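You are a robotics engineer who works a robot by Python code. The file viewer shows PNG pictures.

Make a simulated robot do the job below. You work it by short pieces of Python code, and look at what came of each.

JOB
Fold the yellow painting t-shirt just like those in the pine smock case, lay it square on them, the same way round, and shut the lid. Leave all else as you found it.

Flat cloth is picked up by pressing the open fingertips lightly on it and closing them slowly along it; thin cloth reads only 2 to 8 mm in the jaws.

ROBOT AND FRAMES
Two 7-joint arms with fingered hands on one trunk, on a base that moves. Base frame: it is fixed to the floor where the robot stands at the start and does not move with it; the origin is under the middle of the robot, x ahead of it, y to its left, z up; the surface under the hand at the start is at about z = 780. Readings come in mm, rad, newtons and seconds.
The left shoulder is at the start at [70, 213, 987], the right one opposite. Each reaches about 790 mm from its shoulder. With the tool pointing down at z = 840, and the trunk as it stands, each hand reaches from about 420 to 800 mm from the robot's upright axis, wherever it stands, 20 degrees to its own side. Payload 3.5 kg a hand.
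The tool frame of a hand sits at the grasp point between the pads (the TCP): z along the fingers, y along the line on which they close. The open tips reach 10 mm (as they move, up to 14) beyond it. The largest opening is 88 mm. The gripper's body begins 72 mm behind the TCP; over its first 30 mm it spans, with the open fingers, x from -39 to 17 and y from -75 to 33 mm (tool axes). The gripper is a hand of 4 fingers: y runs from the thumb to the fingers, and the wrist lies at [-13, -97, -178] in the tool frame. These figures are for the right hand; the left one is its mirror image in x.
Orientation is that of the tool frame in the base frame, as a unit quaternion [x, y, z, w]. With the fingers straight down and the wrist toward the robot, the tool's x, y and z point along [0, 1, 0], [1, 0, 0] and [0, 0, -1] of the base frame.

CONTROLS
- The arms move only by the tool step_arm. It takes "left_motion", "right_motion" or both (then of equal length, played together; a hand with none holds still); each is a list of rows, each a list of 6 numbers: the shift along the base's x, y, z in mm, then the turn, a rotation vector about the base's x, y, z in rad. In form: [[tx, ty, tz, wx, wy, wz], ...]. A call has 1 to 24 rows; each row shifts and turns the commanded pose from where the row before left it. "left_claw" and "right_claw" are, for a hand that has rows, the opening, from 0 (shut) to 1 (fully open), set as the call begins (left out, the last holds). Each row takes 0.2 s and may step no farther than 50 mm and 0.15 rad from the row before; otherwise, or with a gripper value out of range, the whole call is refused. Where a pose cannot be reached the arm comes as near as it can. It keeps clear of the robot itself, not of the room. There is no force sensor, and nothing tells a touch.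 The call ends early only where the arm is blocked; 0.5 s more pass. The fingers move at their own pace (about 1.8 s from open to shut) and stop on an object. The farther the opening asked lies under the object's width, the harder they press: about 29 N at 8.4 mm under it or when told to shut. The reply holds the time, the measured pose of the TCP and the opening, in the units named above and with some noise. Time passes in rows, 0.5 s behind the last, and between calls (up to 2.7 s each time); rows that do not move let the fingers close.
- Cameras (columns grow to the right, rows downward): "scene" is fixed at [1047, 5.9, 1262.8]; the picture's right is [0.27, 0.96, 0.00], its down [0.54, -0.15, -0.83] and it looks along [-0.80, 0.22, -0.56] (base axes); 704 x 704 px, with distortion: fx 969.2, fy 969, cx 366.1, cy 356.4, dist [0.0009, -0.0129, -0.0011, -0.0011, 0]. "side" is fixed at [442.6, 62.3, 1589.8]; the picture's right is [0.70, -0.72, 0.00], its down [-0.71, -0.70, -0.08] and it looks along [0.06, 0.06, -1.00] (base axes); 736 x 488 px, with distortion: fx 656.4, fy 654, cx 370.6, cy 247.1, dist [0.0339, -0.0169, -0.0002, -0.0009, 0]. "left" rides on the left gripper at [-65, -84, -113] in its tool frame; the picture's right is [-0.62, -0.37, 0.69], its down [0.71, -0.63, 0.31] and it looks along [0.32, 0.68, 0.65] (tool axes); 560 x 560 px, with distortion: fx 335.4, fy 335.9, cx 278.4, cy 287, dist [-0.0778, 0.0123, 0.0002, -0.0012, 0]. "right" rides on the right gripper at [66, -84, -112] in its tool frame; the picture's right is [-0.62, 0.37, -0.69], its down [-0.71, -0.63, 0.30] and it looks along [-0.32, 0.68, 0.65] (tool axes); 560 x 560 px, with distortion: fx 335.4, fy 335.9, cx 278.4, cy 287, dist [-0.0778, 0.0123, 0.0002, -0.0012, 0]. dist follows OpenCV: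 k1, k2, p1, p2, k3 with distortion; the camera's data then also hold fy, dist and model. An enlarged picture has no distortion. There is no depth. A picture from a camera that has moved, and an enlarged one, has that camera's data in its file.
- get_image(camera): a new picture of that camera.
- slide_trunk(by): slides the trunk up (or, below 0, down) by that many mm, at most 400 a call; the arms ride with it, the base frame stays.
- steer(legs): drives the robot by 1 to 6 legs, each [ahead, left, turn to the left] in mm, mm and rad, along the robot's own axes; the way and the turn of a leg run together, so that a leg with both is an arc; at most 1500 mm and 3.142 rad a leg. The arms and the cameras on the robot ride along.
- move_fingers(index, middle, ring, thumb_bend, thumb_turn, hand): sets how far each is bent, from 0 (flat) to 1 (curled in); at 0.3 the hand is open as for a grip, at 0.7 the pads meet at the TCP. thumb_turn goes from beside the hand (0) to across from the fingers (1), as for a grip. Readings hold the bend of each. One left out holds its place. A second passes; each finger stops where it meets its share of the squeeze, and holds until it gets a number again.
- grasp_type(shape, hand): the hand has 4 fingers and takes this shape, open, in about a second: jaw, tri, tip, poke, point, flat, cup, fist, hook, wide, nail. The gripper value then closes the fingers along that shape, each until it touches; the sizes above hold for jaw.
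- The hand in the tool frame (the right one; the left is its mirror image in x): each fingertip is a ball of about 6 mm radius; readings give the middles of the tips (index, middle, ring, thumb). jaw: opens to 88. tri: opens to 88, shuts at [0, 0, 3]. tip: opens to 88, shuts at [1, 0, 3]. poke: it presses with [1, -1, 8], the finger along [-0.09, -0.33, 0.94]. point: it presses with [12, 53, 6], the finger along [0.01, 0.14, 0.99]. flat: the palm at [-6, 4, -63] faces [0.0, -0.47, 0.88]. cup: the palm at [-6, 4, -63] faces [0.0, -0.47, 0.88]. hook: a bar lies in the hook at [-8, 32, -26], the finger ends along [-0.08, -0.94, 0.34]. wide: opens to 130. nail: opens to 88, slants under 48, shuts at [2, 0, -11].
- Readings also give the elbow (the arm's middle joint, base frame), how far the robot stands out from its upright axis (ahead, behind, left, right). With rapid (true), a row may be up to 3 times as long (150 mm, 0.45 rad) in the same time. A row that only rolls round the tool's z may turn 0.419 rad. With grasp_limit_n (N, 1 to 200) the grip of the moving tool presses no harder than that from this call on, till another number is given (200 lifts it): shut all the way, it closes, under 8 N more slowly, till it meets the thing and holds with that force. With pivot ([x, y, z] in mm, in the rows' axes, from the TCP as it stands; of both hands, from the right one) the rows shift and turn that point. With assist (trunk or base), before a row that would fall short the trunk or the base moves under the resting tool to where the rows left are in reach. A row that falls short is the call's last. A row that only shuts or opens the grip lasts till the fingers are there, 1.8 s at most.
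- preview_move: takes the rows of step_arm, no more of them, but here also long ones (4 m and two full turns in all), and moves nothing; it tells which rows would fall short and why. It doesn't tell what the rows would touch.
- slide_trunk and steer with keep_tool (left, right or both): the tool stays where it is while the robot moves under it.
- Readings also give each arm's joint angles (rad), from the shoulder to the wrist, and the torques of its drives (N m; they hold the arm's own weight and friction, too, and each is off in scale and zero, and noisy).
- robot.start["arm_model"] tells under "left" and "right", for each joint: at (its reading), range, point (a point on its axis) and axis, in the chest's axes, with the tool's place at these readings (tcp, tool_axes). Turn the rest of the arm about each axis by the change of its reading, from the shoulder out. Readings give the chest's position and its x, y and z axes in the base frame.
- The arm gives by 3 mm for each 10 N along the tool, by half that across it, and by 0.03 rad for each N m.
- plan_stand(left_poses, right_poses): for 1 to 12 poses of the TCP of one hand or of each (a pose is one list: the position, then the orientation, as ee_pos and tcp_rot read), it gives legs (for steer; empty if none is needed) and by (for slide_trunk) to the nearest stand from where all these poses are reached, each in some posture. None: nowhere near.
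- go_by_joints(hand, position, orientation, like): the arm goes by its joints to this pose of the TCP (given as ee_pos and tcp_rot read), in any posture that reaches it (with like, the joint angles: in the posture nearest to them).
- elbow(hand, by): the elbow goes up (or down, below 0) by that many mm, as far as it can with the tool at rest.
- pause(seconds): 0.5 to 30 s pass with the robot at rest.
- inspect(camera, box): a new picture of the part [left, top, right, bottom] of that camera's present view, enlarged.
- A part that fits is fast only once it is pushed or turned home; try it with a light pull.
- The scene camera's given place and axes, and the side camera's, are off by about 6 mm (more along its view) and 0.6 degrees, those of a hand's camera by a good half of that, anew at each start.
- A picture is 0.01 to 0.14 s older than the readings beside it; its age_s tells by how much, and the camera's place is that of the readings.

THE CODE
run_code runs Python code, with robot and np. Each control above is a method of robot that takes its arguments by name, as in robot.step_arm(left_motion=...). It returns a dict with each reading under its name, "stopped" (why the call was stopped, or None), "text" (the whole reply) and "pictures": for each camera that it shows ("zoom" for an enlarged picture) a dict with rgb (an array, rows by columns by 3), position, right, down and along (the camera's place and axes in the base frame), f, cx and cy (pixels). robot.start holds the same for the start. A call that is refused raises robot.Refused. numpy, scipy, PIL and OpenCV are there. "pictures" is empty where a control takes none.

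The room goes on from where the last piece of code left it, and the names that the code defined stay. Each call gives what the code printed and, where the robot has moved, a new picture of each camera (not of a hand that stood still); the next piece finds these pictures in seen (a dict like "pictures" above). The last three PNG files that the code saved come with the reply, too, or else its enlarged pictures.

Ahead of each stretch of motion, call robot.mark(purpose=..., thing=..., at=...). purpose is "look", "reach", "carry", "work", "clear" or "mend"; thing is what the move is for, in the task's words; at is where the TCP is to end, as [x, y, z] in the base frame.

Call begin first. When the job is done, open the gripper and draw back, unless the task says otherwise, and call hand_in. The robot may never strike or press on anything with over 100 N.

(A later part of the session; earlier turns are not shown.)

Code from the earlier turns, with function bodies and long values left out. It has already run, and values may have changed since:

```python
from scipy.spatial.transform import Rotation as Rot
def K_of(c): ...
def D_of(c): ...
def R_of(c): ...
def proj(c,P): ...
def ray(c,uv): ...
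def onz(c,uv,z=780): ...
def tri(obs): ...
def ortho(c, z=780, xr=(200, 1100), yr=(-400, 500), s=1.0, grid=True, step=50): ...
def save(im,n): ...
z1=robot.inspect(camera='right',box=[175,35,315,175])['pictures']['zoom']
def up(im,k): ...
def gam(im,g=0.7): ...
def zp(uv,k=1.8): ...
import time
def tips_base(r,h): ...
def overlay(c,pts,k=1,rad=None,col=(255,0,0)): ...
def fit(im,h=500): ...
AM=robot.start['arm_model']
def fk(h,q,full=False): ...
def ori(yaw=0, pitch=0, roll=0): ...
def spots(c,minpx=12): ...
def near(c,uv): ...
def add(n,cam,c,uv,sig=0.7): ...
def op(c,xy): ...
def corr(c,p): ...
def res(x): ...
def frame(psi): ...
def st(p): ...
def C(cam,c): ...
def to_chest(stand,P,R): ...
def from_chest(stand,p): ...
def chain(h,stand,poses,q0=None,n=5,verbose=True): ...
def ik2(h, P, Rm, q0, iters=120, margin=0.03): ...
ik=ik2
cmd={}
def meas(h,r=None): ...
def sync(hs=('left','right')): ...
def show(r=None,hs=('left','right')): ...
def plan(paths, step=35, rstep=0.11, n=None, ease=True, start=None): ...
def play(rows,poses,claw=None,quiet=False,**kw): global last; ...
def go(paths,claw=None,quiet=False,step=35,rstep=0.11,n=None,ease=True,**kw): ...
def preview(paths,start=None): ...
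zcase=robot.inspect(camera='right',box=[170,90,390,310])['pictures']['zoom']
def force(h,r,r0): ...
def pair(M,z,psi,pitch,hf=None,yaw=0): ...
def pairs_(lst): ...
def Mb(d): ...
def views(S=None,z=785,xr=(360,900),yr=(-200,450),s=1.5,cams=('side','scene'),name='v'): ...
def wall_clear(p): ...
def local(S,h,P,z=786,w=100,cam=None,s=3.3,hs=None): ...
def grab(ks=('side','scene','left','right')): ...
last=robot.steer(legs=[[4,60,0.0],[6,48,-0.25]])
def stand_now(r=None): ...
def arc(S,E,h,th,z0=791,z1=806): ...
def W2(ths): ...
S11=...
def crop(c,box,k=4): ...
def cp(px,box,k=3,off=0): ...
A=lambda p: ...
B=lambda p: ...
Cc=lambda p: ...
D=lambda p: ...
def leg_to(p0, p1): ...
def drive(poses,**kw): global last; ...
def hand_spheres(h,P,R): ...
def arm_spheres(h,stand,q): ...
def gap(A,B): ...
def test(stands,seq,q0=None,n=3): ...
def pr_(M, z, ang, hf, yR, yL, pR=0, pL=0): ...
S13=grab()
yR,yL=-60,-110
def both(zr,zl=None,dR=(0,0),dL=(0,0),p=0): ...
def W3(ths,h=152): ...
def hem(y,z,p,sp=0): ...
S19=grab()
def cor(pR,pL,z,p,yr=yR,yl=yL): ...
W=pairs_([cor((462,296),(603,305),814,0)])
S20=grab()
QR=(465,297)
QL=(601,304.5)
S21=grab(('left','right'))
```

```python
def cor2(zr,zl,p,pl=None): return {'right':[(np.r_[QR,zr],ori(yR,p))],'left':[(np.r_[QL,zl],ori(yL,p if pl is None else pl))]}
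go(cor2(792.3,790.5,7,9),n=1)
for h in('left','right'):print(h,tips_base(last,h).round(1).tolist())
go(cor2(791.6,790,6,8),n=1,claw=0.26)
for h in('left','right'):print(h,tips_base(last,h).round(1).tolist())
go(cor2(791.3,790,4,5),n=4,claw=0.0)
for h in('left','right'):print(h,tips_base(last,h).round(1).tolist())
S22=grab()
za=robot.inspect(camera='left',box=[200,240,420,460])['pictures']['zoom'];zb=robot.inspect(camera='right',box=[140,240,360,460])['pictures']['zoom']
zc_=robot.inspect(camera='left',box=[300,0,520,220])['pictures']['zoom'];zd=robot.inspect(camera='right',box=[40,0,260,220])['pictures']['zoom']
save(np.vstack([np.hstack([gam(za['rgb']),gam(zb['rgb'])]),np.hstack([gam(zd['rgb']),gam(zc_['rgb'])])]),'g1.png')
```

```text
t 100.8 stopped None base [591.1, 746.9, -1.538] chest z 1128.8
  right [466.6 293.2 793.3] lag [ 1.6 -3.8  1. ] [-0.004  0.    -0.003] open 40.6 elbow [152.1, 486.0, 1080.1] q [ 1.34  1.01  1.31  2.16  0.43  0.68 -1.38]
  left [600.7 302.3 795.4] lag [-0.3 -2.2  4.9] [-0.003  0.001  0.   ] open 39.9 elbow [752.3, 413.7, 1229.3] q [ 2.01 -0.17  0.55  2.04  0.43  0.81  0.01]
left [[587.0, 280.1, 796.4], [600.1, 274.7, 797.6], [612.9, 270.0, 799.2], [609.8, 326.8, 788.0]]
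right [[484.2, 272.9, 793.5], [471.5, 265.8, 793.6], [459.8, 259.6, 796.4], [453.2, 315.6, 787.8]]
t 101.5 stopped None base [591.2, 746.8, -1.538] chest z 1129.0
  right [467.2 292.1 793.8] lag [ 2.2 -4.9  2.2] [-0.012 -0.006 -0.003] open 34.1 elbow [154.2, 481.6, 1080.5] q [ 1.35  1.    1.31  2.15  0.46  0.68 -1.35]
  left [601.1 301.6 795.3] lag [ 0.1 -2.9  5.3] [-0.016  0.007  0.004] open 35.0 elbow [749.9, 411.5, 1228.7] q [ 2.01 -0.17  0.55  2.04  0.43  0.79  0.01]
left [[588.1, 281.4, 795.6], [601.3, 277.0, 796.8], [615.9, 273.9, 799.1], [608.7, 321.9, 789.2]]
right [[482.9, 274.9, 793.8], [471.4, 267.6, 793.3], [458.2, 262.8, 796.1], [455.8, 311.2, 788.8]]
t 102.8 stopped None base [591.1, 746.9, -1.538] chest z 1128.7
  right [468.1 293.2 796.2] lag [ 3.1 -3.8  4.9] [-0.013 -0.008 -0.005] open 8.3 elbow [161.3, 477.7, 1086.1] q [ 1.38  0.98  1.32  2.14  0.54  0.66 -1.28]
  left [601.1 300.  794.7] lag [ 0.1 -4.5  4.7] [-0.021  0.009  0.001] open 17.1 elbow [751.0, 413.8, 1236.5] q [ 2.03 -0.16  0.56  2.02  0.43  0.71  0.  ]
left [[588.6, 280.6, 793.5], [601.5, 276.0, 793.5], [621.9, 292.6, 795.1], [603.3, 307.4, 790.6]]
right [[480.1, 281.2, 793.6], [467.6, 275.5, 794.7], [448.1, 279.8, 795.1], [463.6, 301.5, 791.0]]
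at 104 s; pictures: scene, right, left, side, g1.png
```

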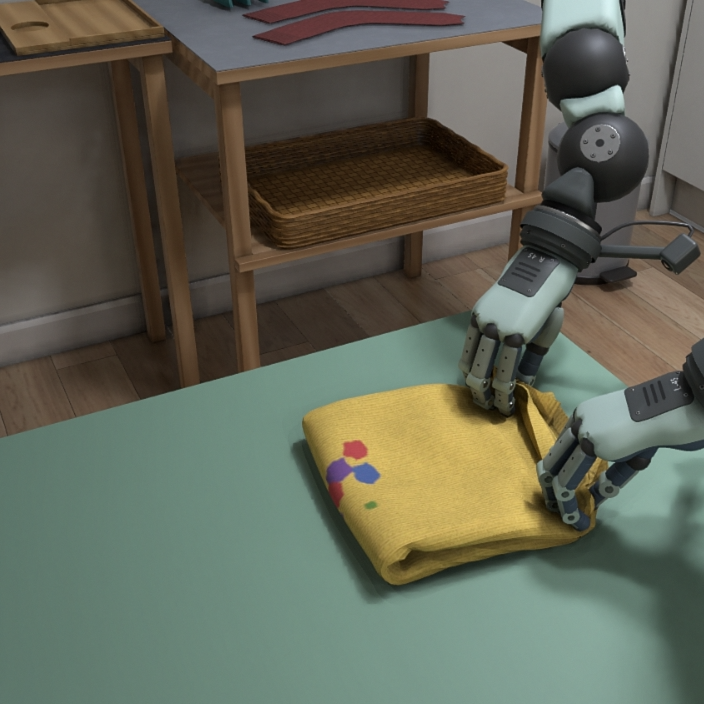

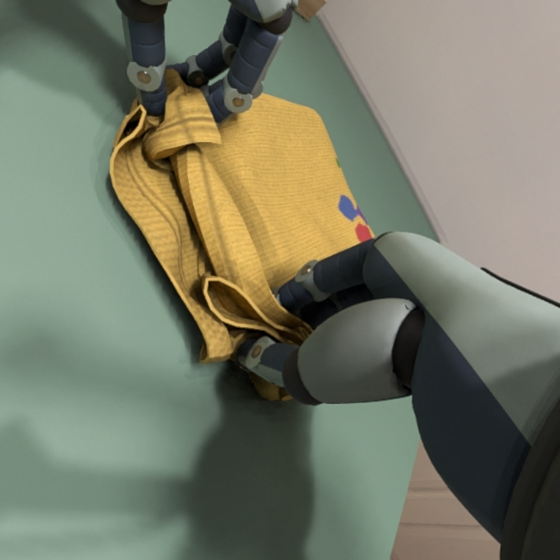

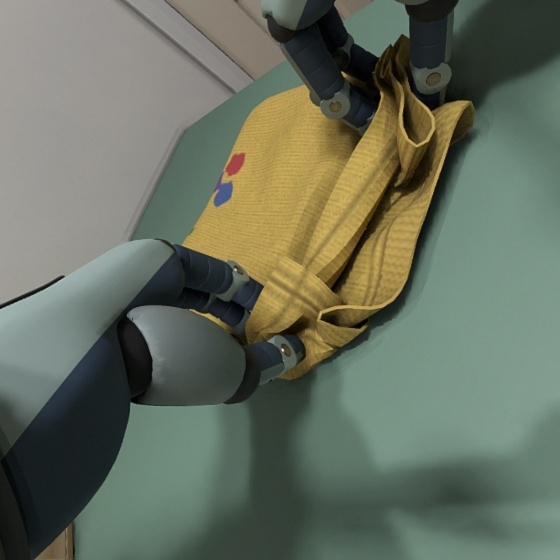

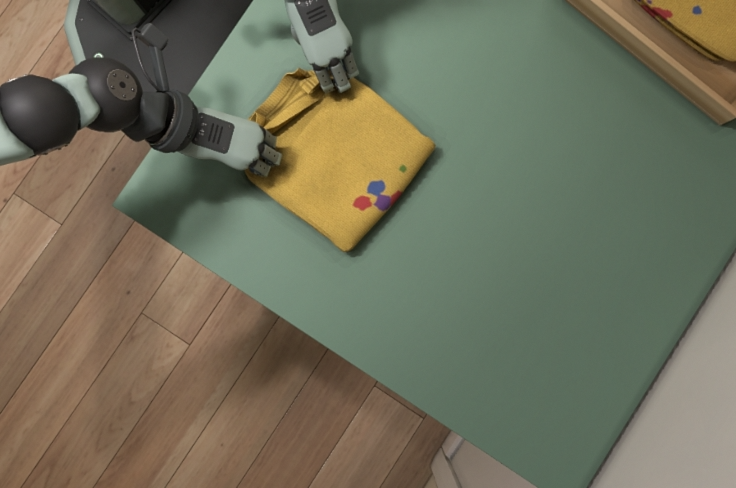

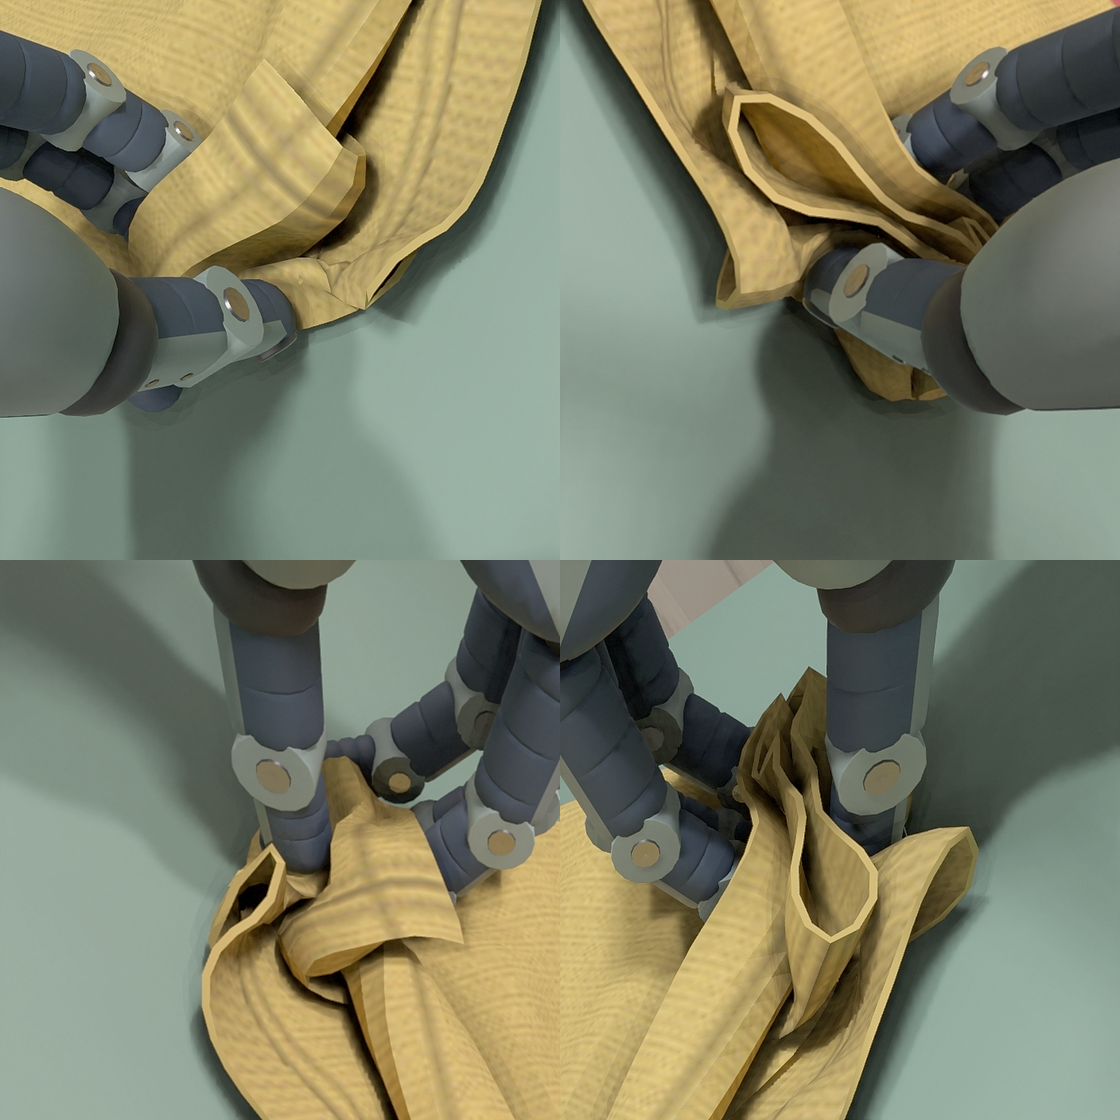

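```python
go(cor2(795,794,3,3),n=3,claw=0.0)
for h in('left','right'):print(h,tips_base(last,h).round(1).tolist())
robot.mark(purpose='carry',thing='folded t-shirt onto the stack in the smock case',at=[1110.,-15.,850.])
go(pairs_([cor((465,294),(601,301.5),812,1),cor((466,280),(603,287.5),842,0)]),step=9)
for h in('left','right'):print(h,tips_base(last,h).round(1).tolist())
S23=grab()
za=robot.inspect(camera='left',box=[200,240,420,460])['pictures']['zoom'];zb=robot.inspect(camera='right',box=[140,240,360,460])['pictures']['zoom']
zc_=robot.inspect(camera='left',box=[300,0,520,220])['pictures']['zoom'];zd=robot.inspect(camera='right',box=[40,0,260,220])['pictures']['zoom']
save(np.vstack([np.hstack([gam(za['rgb']),gam(zb['rgb'])]),np.hstack([gam(zd['rgb']),gam(zc_['rgb'])])]),'g1.png')
```

```text
t 104.8 stopped None base [591.1, 746.9, -1.538] chest z 1129.4
  right [468.3 293.2 796.6] lag [ 3.3 -3.8  1.6] [-0.006 -0.006  0.001] open 6.9 elbow [160.4, 473.8, 1090.0] q [ 1.4   0.96  1.32  2.14  0.59  0.64 -1.24]
  left [599.6 300.7 795.4] lag [-1.4 -3.8  1.4] [-0.011  0.011  0.003] open 12.5 elbow [755.0, 414.7, 1239.9] q [ 2.04 -0.16  0.57  2.01  0.42  0.64 -0.01]
left [[588.1, 283.1, 794.2], [600.4, 278.9, 795.2], [616.2, 279.1, 796.3], [596.5, 296.0, 795.4]]
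right [[479.6, 285.5, 794.3], [467.2, 276.0, 795.2], [452.6, 275.4, 796.8], [469.2, 295.7, 794.2]]
t 106.8 stopped None base [591.1, 746.9, -1.538] chest z 1128.0
  right [467.6 275.2 839.1] lag [ 1.6 -4.8 -2.9] [ 0.005 -0.005  0.002] open 6.3 elbow [174.0, 460.0, 1120.0] q [ 1.55  0.92  1.4   2.12  0.86  0.49 -1.03]
  left [603.7 286.5 841.7] lag [ 0.7 -1.  -0.3] [0.001 0.004 0.001] open 11.8 elbow [772.4, 431.9, 1278.6] q [ 2.19 -0.09  0.62  2.01  0.42  0.42 -0.04]
left [[592.2, 269.1, 839.1], [604.5, 264.7, 840.2], [620.2, 264.9, 841.7], [600.6, 281.8, 841.3]]
right [[478.8, 267.7, 836.0], [466.9, 259.4, 835.8], [452.0, 257.3, 838.7], [468.4, 277.9, 836.8]]
at 108 s; pictures: scene, right, left, side, g1.png
```

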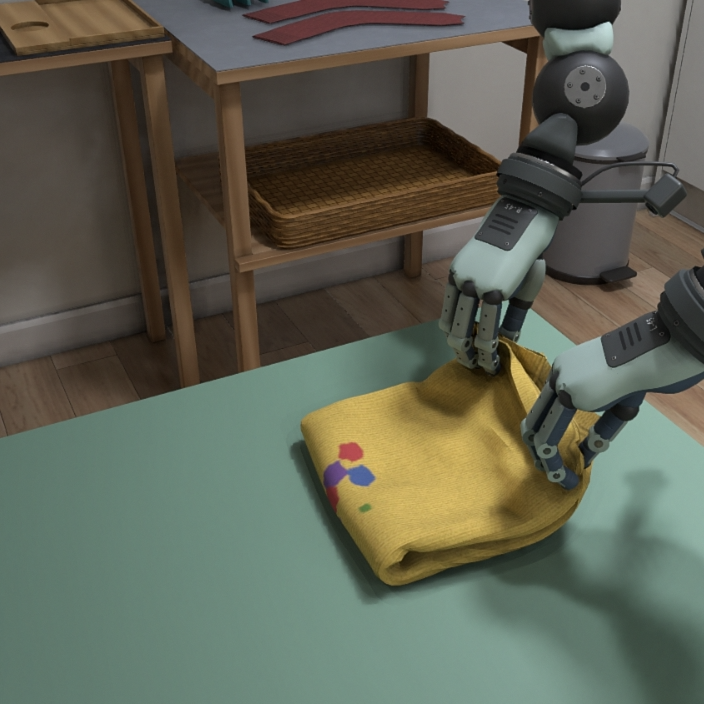

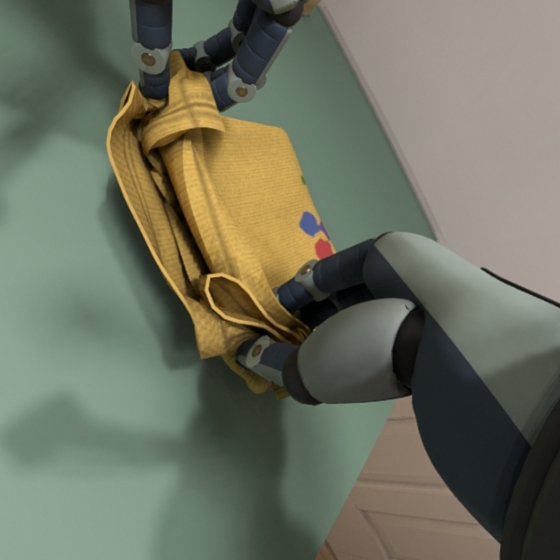

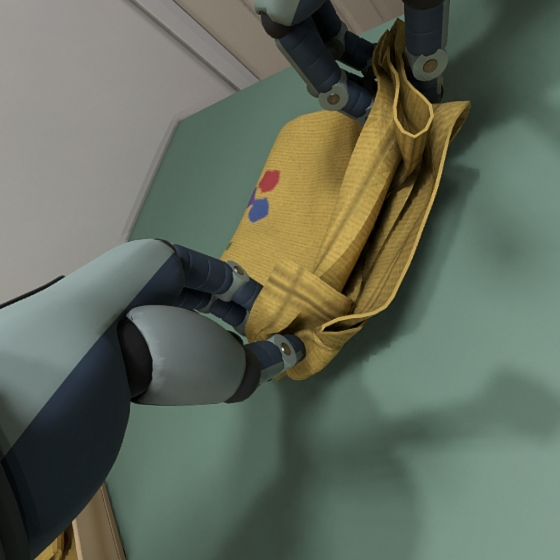

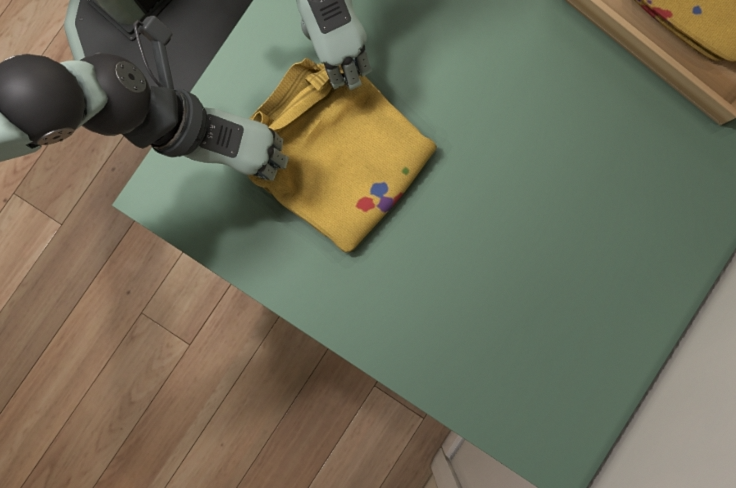

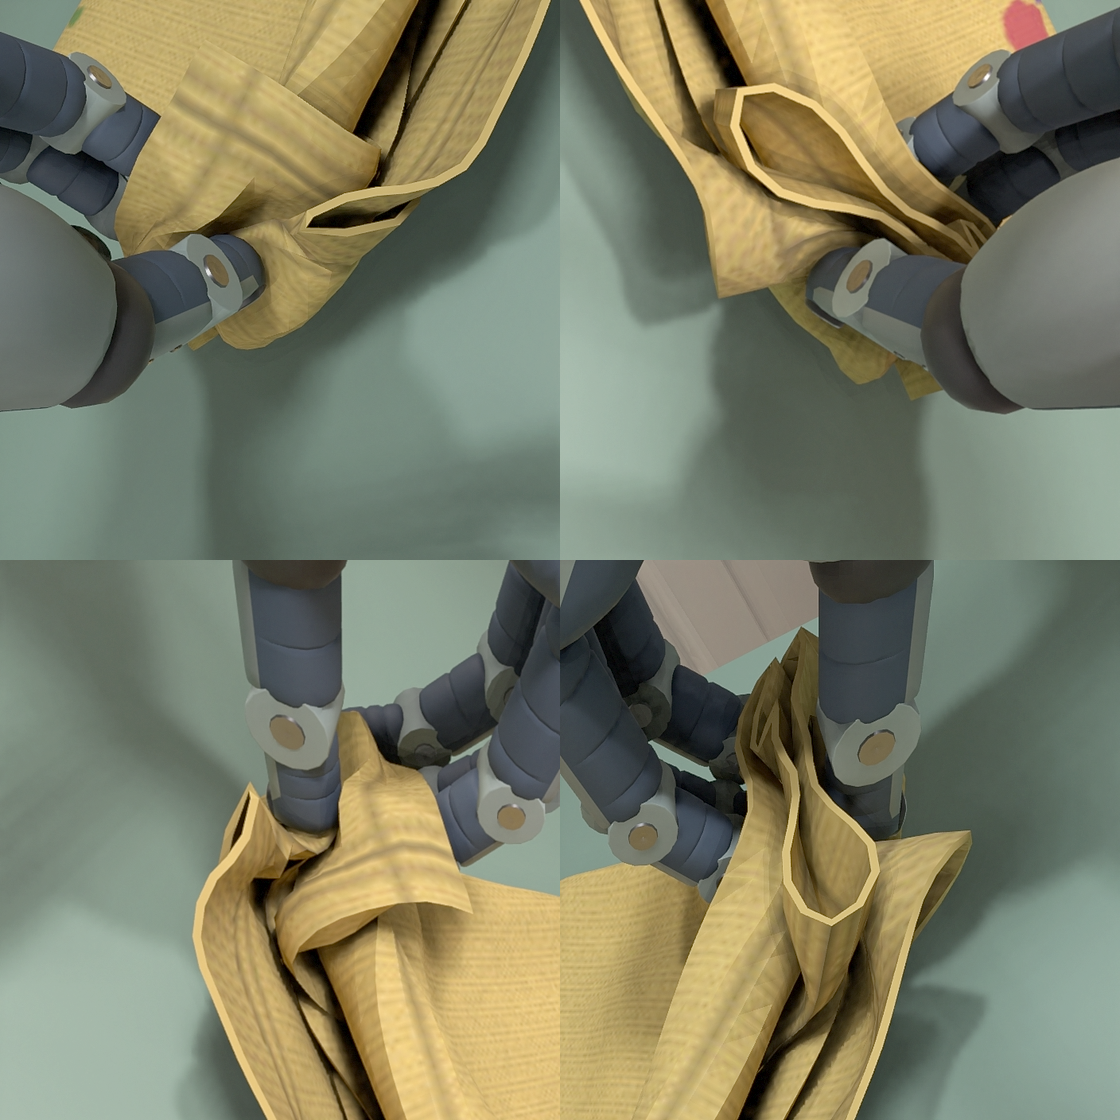

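```python
qnow={h:np.array(last[h+'_joint angles']) for h in('left','right')}
def score(sd,seq,q0):
    q={h:np.array(q0[h]) for h in q0};worst=0;mm=9;gmin=999;j4=[]
    for w in seq:
        sph={}
        for h in q:
            q[h],ep,er=ik(h,*to_chest(sd,*w[h]),q[h],iters=40)
            rg=np.array(AM[h]['range']);d=np.minimum(q[h]-rg[:,0],rg[:,1]-q[h]);mm=min(mm,d.min());worst=max(worst,ep+100*er);j4.append(q[h][3])
            sph[h]=hand_spheres(h,*w[h])+arm_spheres(h,sd,q[h])
        gmin=min(gmin,gap(sph['right'],sph['left']))
    return worst,mm,gmin,min(j4),max(j4)
out=[];t0=time.time()
for yr,yl in[(15,-40),(0,-50)]:
    seq=[pr_((920,36),1045,95,68,yr,yl),pr_((1015,44),945,95,68,yr,yl),pr_((1105,52),848,95,68,yr,yl),pr_((1145,55),846,95,68,yr,yl)]
    for x,y in[(760,500),(760,560),(820,500),(825,560),(850,620),(790,530)]:
        for hd in(-45,-55,-65):
            for tz in(140,):
                r=score((x,y,hd,tz),seq,{'right':[2,0.7,1,1.6,0.6,0,-1.3],'left':[2.2,-0.1,0.9,1.6,0.8,0.1,0]})
                out.append((yr,yl,x,y,hd,tz,round(np.hypot(x-1146,y-488)))+tuple(np.round(r,2)))
for o in sorted(out,key=lambda o:(o[7]>1,-o[8]))[:16]:print([float(v) for v in o])
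print(time.time()-t0)
```

```text
[0.0, -50.0, 760.0, 500.0, -55.0, 140.0, 386.0, 0.02, 0.14, 44.63, 0.78, 1.91]
[0.0, -50.0, 820.0, 500.0, -65.0, 140.0, 326.0, 0.02, 0.12, 44.63, 0.85, 2.08]
[15.0, -40.0, 760.0, 500.0, -55.0, 140.0, 386.0, 0.03, 0.05, 47.3, 0.53, 1.85]
[15.0, -40.0, 820.0, 500.0, -65.0, 140.0, 326.0, 0.03, 0.03, 47.3, 0.62, 2.03]
[0.0, -50.0, 825.0, 560.0, -65.0, 140.0, 329.0, 0.75, 0.03, 44.63, 0.24, 1.81]
[0.0, -50.0, 790.0, 530.0, -55.0, 140.0, 358.0, 0.24, 0.03, 44.63, 0.81, 1.75]
[15.0, -40.0, 760.0, 560.0, -65.0, 140.0, 393.0, 53.39, 0.08, 47.3, 0.2, 1.74]
[0.0, -50.0, 760.0, 560.0, -65.0, 140.0, 393.0, 37.35, 0.07, 44.63, 0.2, 1.81]
[0.0, -50.0, 790.0, 530.0, -65.0, 140.0, 358.0, 3.16, 0.07, 44.63, 0.21, 1.94]
[15.0, -40.0, 790.0, 530.0, -65.0, 140.0, 358.0, 19.83, 0.06, 47.3, 0.2, 1.89]
[15.0, -40.0, 760.0, 500.0, -45.0, 140.0, 386.0, 15.6, 0.03, 47.3, 0.96, 1.69]
[15.0, -40.0, 760.0, 500.0, -65.0, 140.0, 386.0, 21.48, 0.03, 47.3, 0.21, 2.04]
[15.0, -40.0, 760.0, 560.0, -45.0, 140.0, 393.0, 40.45, 0.03, 47.3, 0.46, 1.4]
[15.0, -40.0, 760.0, 560.0, -55.0, 140.0, 393.0, 22.41, 0.03, 47.3, 0.2, 1.51]
[15.0, -40.0, 820.0, 500.0, -45.0, 140.0, 326.0, 42.99, 0.03, 47.3, 1.29, 1.77]
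[15.0, -40.0, 820.0, 500.0, -55.0, 140.0, 326.0, 17.67, 0.03, 47.3, 1.01, 1.84]
21.803697109222412
at 108 s; pictures: none, as the robot has not moved
```

```python
out=[];t0=time.time()
seq4=[pr_((920,36),1040,95,68,8,-55,0,0),pr_((1015,44),940,95,68,5,-50,3,0),pr_((1105,52),848,95,68,3,-45,6,0),pr_((1145,55),846,95,68,3,-45,8,0)]
for x,y in[(770,470),(770,500),(800,480),(800,510),(820,490)]:
    for hd in(-56,-62,-68):
        for tz in(80,140):
            r=score((x,y,hd,tz),seq4,{'right':[2,0.7,1,1.6,0.6,0,-1.3],'left':[2.2,-0.1,0.9,1.6,0.8,0.1,0]})
            out.append((x,y,hd,tz,round(np.hypot(x-1146,y-488)))+tuple(np.round(r,2)))
for o in sorted(out,key=lambda o:(o[5]>1,-o[6]))[:14]:print([float(v) for v in o])
o,d=ray(C('scene',S11['scene']),(320,65))
for xx in(140,80,20,-60): print(xx,(o+d*(xx-o[0])/d[0]).round(0))
```

```text
[770.0, 470.0, -62.0, 140.0, 376.0, 0.01, 0.29, 37.18, 0.92, 2.17]
[770.0, 500.0, -62.0, 80.0, 376.0, 0.01, 0.29, 37.18, 0.81, 2.04]
[770.0, 470.0, -56.0, 80.0, 376.0, 0.01, 0.27, 37.18, 1.18, 2.07]
[800.0, 480.0, -68.0, 140.0, 346.0, 0.01, 0.27, 37.18, 0.84, 2.21]
[800.0, 510.0, -68.0, 80.0, 347.0, 0.01, 0.27, 37.18, 0.71, 2.11]
[770.0, 470.0, -62.0, 80.0, 376.0, 0.01, 0.25, 37.18, 0.99, 2.17]
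[770.0, 500.0, -62.0, 140.0, 376.0, 0.01, 0.25, 37.18, 0.7, 2.04]
[800.0, 480.0, -62.0, 80.0, 346.0, 0.01, 0.25, 37.18, 1.13, 2.14]
[800.0, 480.0, -68.0, 80.0, 346.0, 0.01, 0.23, 37.18, 0.93, 2.24]
[820.0, 490.0, -68.0, 80.0, 326.0, 0.02, 0.23, 37.18, 1.0, 2.2]
[770.0, 470.0, -56.0, 140.0, 376.0, 0.01, 0.22, 37.18, 1.11, 2.07]
[800.0, 510.0, -68.0, 140.0, 347.0, 0.03, 0.22, 37.18, 0.59, 2.08]
[770.0, 470.0, -68.0, 80.0, 376.0, 0.02, 0.21, 37.18, 0.75, 2.27]
[770.0, 500.0, -56.0, 80.0, 376.0, 0.02, 0.21, 37.18, 1.03, 1.93]
140 [140. 216. 974.]
80 [ 80. 230. 955.]
20 [ 20. 244. 936.]
-60 [-60. 263. 911.]
at 108 s; pictures: none, as the robot has not moved
```

```python
hf=69
W=pairs_([pr_((538,245),905,4.7,hf,-60,-110),pr_((538,222),975,4.7,hf,-60,-110),pr_((532,235),1030,4.7,hf,-60,-110)])
rows,poses=plan(W,step=18)
t=robot.preview_move(left_motion=rows['left'],right_motion=rows['right'])['text'];print(t)
if t.startswith('every'):
    play(rows,poses)
    S24=grab()
```

```text
every row is in reach
left fingertips at the last pose, as now bent (base frame): [[590.0, 222.0, 1026.0], [603.0, 217.0, 1027.0], [618.0, 217.0, 1029.0], [599.0, 234.0, 1029.0]]
right fingertips at the last pose, as now bent (base frame): [[476.0, 219.0, 1025.0], [463.0, 211.0, 1025.0], [448.0, 209.0, 1028.0], [465.0, 230.0, 1026.0]]
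t 113.8 stopped None base [591.1, 746.9, -1.538] chest z 1128.7
  right [ 467.3  226.2 1027.1] lag [ 4.1 -3.1 -2.9] [ 0.005 -0.005  0.002] open 6.3 elbow [196.3, 453.7, 1213.3] q [ 1.96  0.8   1.57  1.89  1.23  0.03 -0.92]
  left [ 602.8  238.1 1028.4] lag [ 2.  -2.6 -1.6] [0.002 0.002 0.001] open 11.8 elbow [809.5, 512.3, 1366.3] q [ 2.57  0.06  0.74  1.85  0.48 -0.15 -0.14]
at 114 s; pictures: scene, right, left, side
```

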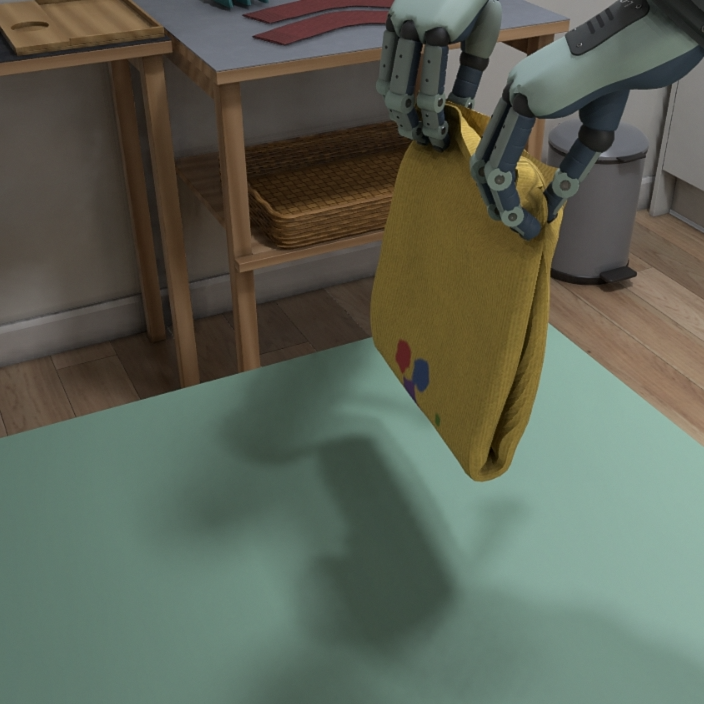

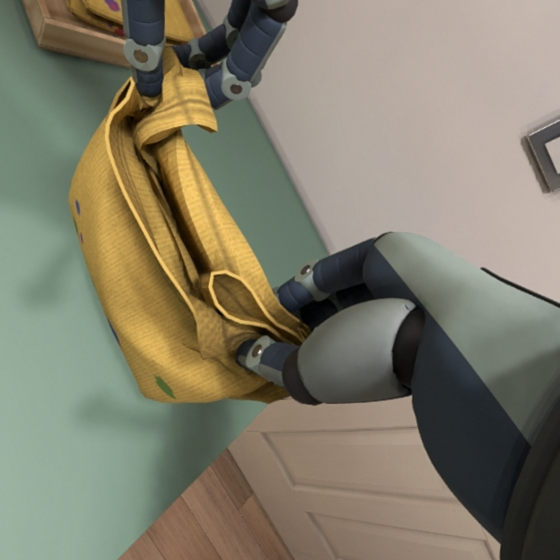

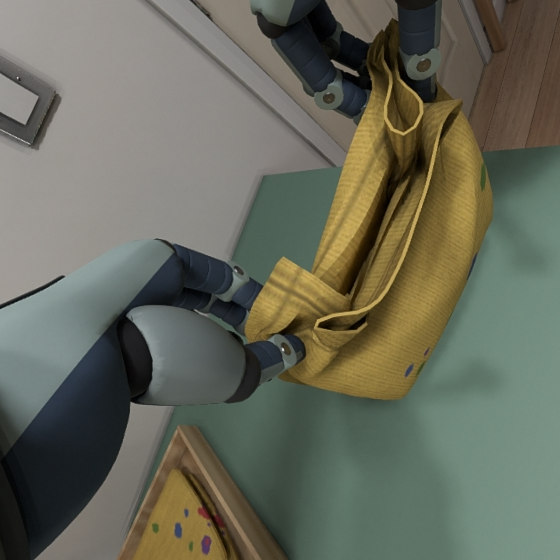

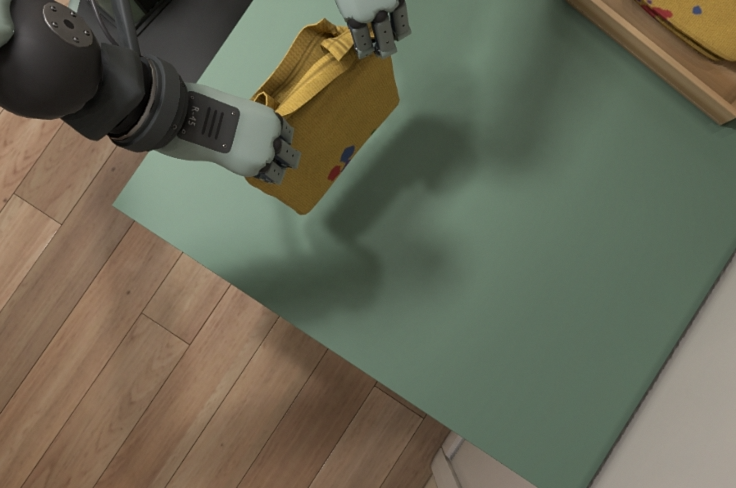

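```python
Cs,Cn=C('side',S24['side']),C('scene',S24['scene'])
for n,a,b in[('near corner',(304,211),(375,336)),('far corner',(397,100),(476,476)),('red',(334,174),(403,354)),('blue',(347,155),(421,375))]:
    print(n,*tri([(Cs,a),(Cn,b)]))
print(cmd['right'][0],cmd['left'][0])
sn=stand_now();stC=(785,490,-62,140)
def rel_to(sd_from,sd_to,w):
    out={}
    for h,(P,R) in w.items():
        p,Rr_=to_chest(sd_from,P,R);Rz=Rot.from_euler('z',sd_to[2],degrees=True).as_matrix()
        out[h]=(from_chest((sd_to[0],sd_to[1],sd_to[2],sd_from[3]),p),Rz@Rr_)
    return out
startC=pr_((915,36),1062,95,hf,8,-52)
wB=rel_to(stC,sn,startC);print({h:wB[h][0].round(0) for h in wB})
M_a=np.array([532,235.]);M_b=(wB['right'][0][:2]+wB['left'][0][:2])/2;angB=95+sn[2]+62
Wrot=pairs_([pr_(M_a+(M_b-M_a)*k,1030+32*k,4.7+(angB-4.7)*k,hf,-60+(8+sn[2]+62+60)*k,-110+(-52+sn[2]+62+110)*k) for k in(0.2,0.4,0.6,0.8,1.0)])
rows,poses=plan(Wrot,step=18,rstep=0.075);print(len(rows['left']))
print(robot.preview_move(left_motion=rows['left'],right_motion=rows['right'])['text'])
test(sn,[{h:Wrot[h][i] for h in Wrot} for i in range(5)],q0={h:last[h+'_joint angles'] for h in cmd})
```

```text
near corner [455.738 181.236 866.25 ] [0.9, 0.9]
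far corner [619.917 197.577 859.81 ] [1.2, 1.2]
red [507.418 185.13  882.103] [0.6, 0.6]
blue [532.603 190.075 880.039] [0.7, 0.7]
[ 463.232  229.346 1030.   ] [ 600.768  240.654 1030.   ]
{'right': array([ 483.,  218., 1062.]), 'left': array([ 533.,  346., 1062.])}
12
every row is in reach
left fingertips at the last pose, as now bent (base frame): [[533.0, 324.0, 1058.0], [546.0, 328.0, 1059.0], [559.0, 334.0, 1061.0], [534.0, 339.0, 1061.0]]
right fingertips at the last pose, as now bent (base frame): [[498.0, 217.0, 1057.0], [494.0, 203.0, 1057.0], [485.0, 191.0, 1060.0], [483.0, 218.0, 1058.0]]
0  r e0 q[2.0, 0.8, 1.5, 1.8, 1.1, -0.1, -1.1] el[192, 462, 1226] l e0 q[2.6, 0.0, 0.8, 1.9, 0.6, -0.1, 0.0] el[798, 520, 1376] gap 41
1  r e0 q[2.0, 0.8, 1.5, 1.7, 1.1, -0.2, -1.3] el[194, 460, 1226] l e0 q[2.6, 0.0, 1.0, 1.9, 0.8, -0.2, 0.2] el[791, 522, 1377] gap 46
2  r e0 q[2.0, 0.8, 1.5, 1.7, 1.1, -0.3, -1.4] el[201, 456, 1229] l e0 q[2.6, -0.0, 1.1, 1.9, 0.9, -0.2, 0.3] el[776, 525, 1378] gap 51
3  r e0 q[2.0, 0.7, 1.4, 1.6, 1.1, -0.4, -1.6] el[211, 450, 1234] l e0 q[2.6, -0.1, 1.2, 1.9, 1.1, -0.3, 0.5] el[757, 521, 1372] gap 56
4  r e0 q[2.1, 0.7, 1.4, 1.5, 1.1, -0.6, -1.7] el[224, 444, 1241] l e0 q[2.6, -0.2, 1.2, 1.8, 1.2, -0.4, 0.6] el[726, 539, 1375] gap 61
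at 117 s; pictures: scene, side
```

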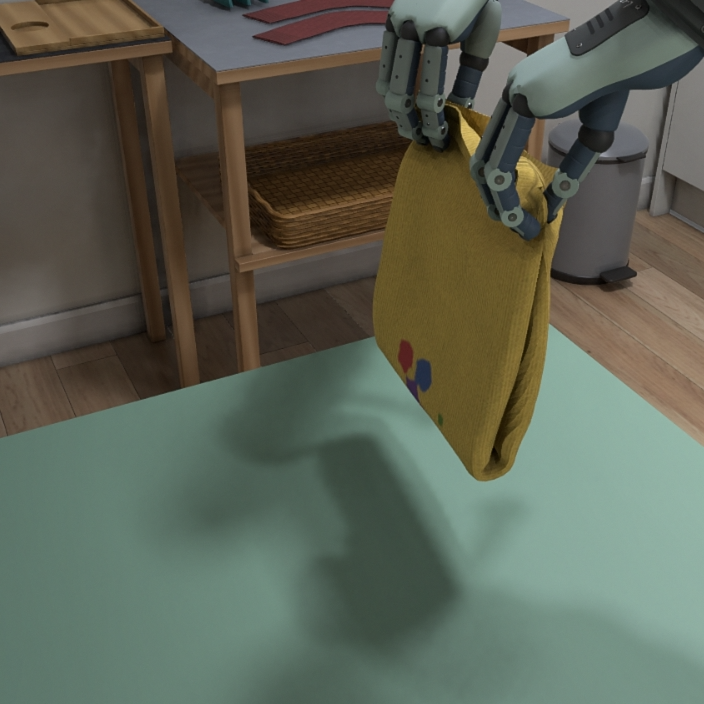

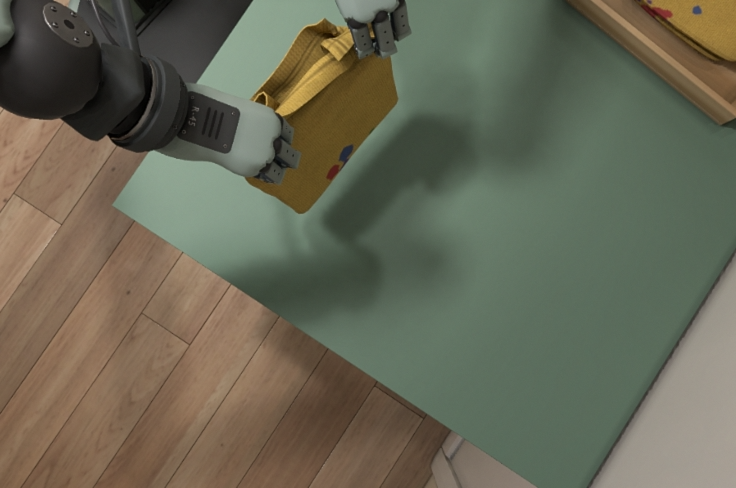

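```python
seq4=[pr_((862,31),1050,95,hf,5,-55,0,0),pr_((868,31),990,95,hf,5,-55,0,0),pr_((925,36),980,95,hf,8,-52,0,0),pr_((1015,44),895,95,hf,5,-48,0,0),pr_((1100,52),848,95,hf,3,-45,3,0),pr_((1140,55),846,95,hf,3,-45,6,0)]
out=[]
for x,y in[(745,465),(770,470),(770,495),(795,480)]:
    for hd in(-60,-66,-72):
        r=score((x,y,hd,140),seq4,{'right':[2.1,0.7,1.4,1.5,1.1,-0.6,-1.7],'left':[2.6,-0.2,1.2,1.8,1.2,-0.4,0.6]})
        out.append((x,y,hd)+tuple(np.round(r,2)))
for o in sorted(out,key=lambda o:(o[3]>1,-o[4])):print([float(v) for v in o])
test((770,472,-65,140),seq4,q0={'right':[2.1,0.7,1.4,1.5,1.1,-0.6,-1.7],'left':[2.6,-0.2,1.2,1.8,1.2,-0.4,0.6]})
```

```text
[745.0, 465.0, -60.0, 0.02, 0.14, 39.17, 0.76, 2.15]
[770.0, 470.0, -66.0, 0.02, 0.13, 39.17, 0.69, 2.21]
[770.0, 495.0, -66.0, 0.05, 0.12, 39.17, 0.5, 2.11]
[795.0, 480.0, -72.0, 0.05, 0.11, 39.17, 0.58, 2.25]
[745.0, 465.0, -66.0, 0.07, 0.08, 39.17, 0.5, 2.24]
[770.0, 470.0, -60.0, 0.03, 0.06, 39.17, 0.93, 2.11]
[795.0, 480.0, -66.0, 0.03, 0.06, 39.17, 0.82, 2.15]
[770.0, 495.0, -60.0, 0.03, 0.04, 39.17, 0.76, 2.0]
[745.0, 465.0, -72.0, 21.81, 0.03, 39.17, 0.56, 2.34]
[770.0, 470.0, -72.0, 5.75, 0.03, 39.17, 0.53, 2.31]
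[770.0, 495.0, -72.0, 15.4, 0.03, 39.17, 0.46, 2.21]
[795.0, 480.0, -60.0, 2.66, 0.03, 39.17, 1.04, 2.05]
0  r e0 q[2.1, 0.8, 1.4, 1.6, 1.0, -0.5, -1.7] el[530, 52, 1233] l e0 q[2.7, -0.2, 1.3, 1.9, 1.2, -0.4, 0.7] el[965, 336, 1374] gap 62
1  r e0 q[1.9, 0.8, 1.4, 1.7, 0.9, -0.4, -1.7] el[529, 43, 1205] l e0 q[2.5, -0.3, 1.3, 2.0, 1.2, -0.2, 0.8] el[964, 303, 1349] gap 62
2  r e0 q[1.9, 0.6, 1.4, 1.6, 0.9, -0.4, -1.7] el[583, 33, 1204] l e0 q[2.5, -0.2, 1.2, 2.1, 1.1, -0.1, 0.8] el[1003, 303, 1351] gap 61
3  r e0 q[1.7, 0.3, 1.3, 1.3, 0.8, -0.3, -1.6] el[670, 30, 1158] l e0 q[2.3, -0.0, 0.9, 2.2, 1.1, 0.2, 0.8] el[1062, 268, 1301] gap 49
4  r e0 q[1.6, 0.0, 1.3, 0.9, 0.6, -0.3, -1.7] el[751, 60, 1119] l e0 q[2.1, 0.2, 0.7, 2.2, 1.1, 0.4, 0.6] el[1136, 275, 1260] gap 40
5  r e0 q[1.5, -0.1, 1.2, 0.7, 0.6, -0.4, -1.6] el[788, 85, 1109] l e0 q[2.1, 0.3, 0.6, 2.1, 1.0, 0.5, 0.4] el[1169, 299, 1258] gap 39
at 117 s; pictures: none, as the robot has not moved
```

```python
stC=(765,474,-64,140);sn=stand_now()
startC=pr_((858,31),1052,95,hf,5,-55)
wB=rel_to(stC,sn,startC);dh=sn[2]-stC[2]
M_b=(wB['right'][0][:2]+wB['left'][0][:2])/2;angB=95+dh
Wrot=pairs_([pr_(M_a+(M_b-M_a)*k,1030+22*k,4.7+(angB-4.7)*k,hf,-60+(5+dh+60)*k,-110+(-55+dh+110)*k) for k in(0.2,0.4,0.6,0.8,1.0)])
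rows,poses=plan(Wrot,step=18,rstep=0.08);print(len(rows['left']),M_b)
t=robot.preview_move(left_motion=rows['left'],right_motion=rows['right'])['text'];print(t)
if t.startswith('every'):
    play(rows,poses)
    if not last['stopped']:
        drive([(765,474,-64)])
        S25=grab()
```

```text
11 [494.942 304.575]
every row is in reach
left fingertips at the last pose, as now bent (base frame): [[517.0, 347.0, 1048.0], [531.0, 351.0, 1049.0], [544.0, 357.0, 1051.0], [518.0, 363.0, 1051.0]]
right fingertips at the last pose, as now bent (base frame): [[488.0, 238.0, 1047.0], [483.0, 224.0, 1047.0], [474.0, 213.0, 1050.0], [472.0, 239.0, 1048.0]]
t 122.4 stopped None base [591.1, 746.9, -1.538] chest z 1129.1
  right [ 472.9  236.8 1052.2] lag [ 0.6 -2.6  0.2] [ 0.003 -0.    -0.002] open 6.0 elbow [202.3, 451.4, 1221.0] q [ 1.97  0.78  1.57  1.63  1.17 -0.47 -1.69]
  left [ 518.5  368.1 1050.7] lag [ 1.  -1.7 -1.3] [-0.     0.002  0.001] open 11.4 elbow [714.8, 546.8, 1375.9] q [ 2.66 -0.24  1.31  1.87  1.17 -0.36  0.65]
[[309.03, 103.8, 0.42]]
t 125.3 stopped None base [767.4, 476.0, -1.124] chest z 1127.4
  left [ 852.2   95.3 1048.7] lag [0. 0. 0.] [0. 0. 0.] open 11.3 elbow [961.3, 340.6, 1375.8] q [ 2.66 -0.23  1.31  1.87  1.16 -0.36  0.65]
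  right [ 864.2  -43.5 1050.6] lag [0. 0. 0.] [0. 0. 0.] open 5.6 elbow [529.3, 45.3, 1218.2] q [ 1.97  0.78  1.57  1.63  1.17 -0.47 -1.7 ]
at 126 s; pictures: scene, right, left, side
```

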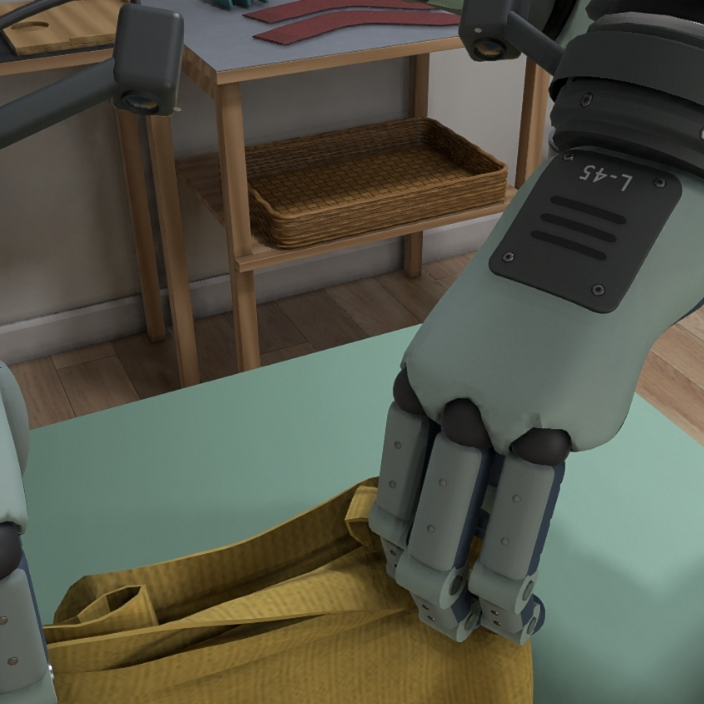

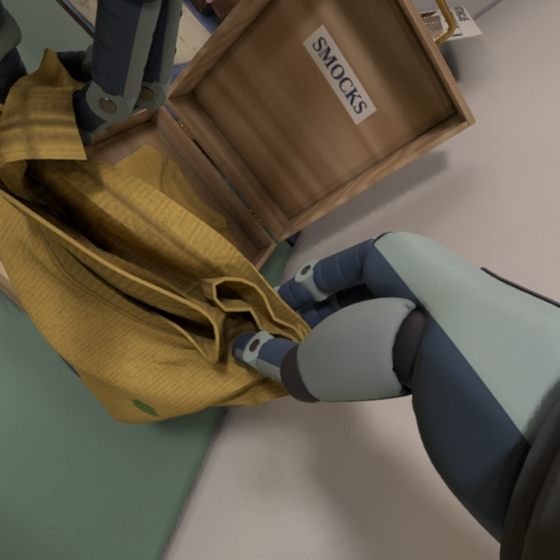

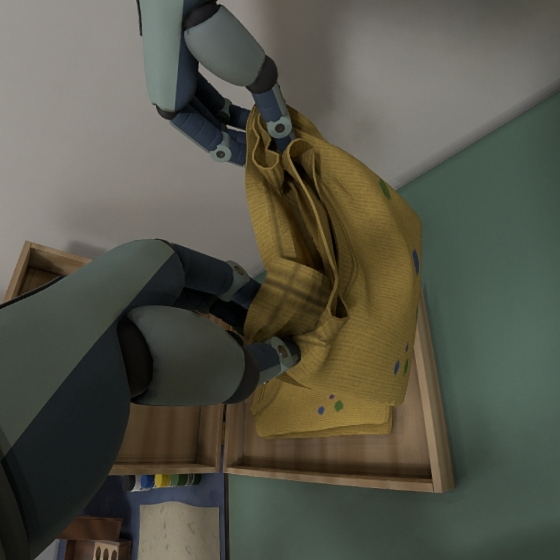

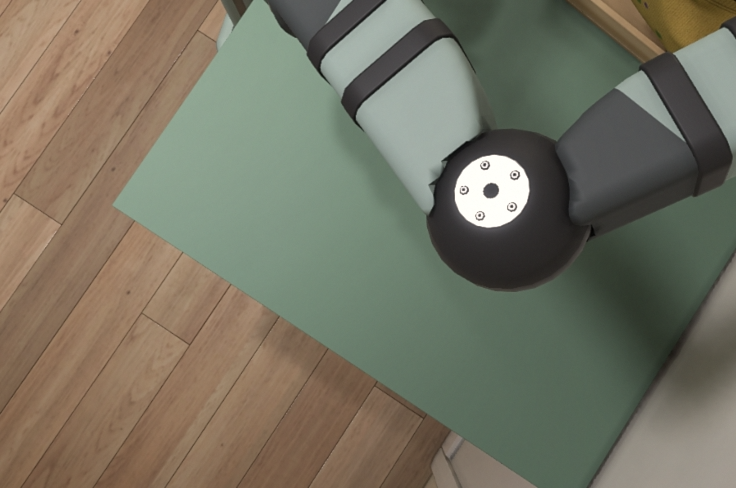

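```python
zl25=robot.inspect(camera='left',box=[200,260,480,540])['pictures']['zoom']
zr25=robot.inspect(camera='right',box=[60,90,300,330])['pictures']['zoom']
ims=[gam(ortho(C(k,c),z=826,xr=(860,1220),yr=(-120,220),s=1.5,step=20),0.75) for k,c in(('left',zl25),('right',zr25),('right',zcase),('left',S13['left']),('left',S24['left']),('right',z1))]
save(np.vstack([np.hstack(ims[:3]),np.hstack(ims[3:])]),'a.png')
save(np.hstack([fit(gam(zl25['rgb']),800),fit(gam(zr25['rgb']),800)]),'b.png')
```

```text
at 128 s; pictures: a.png, b.png
```

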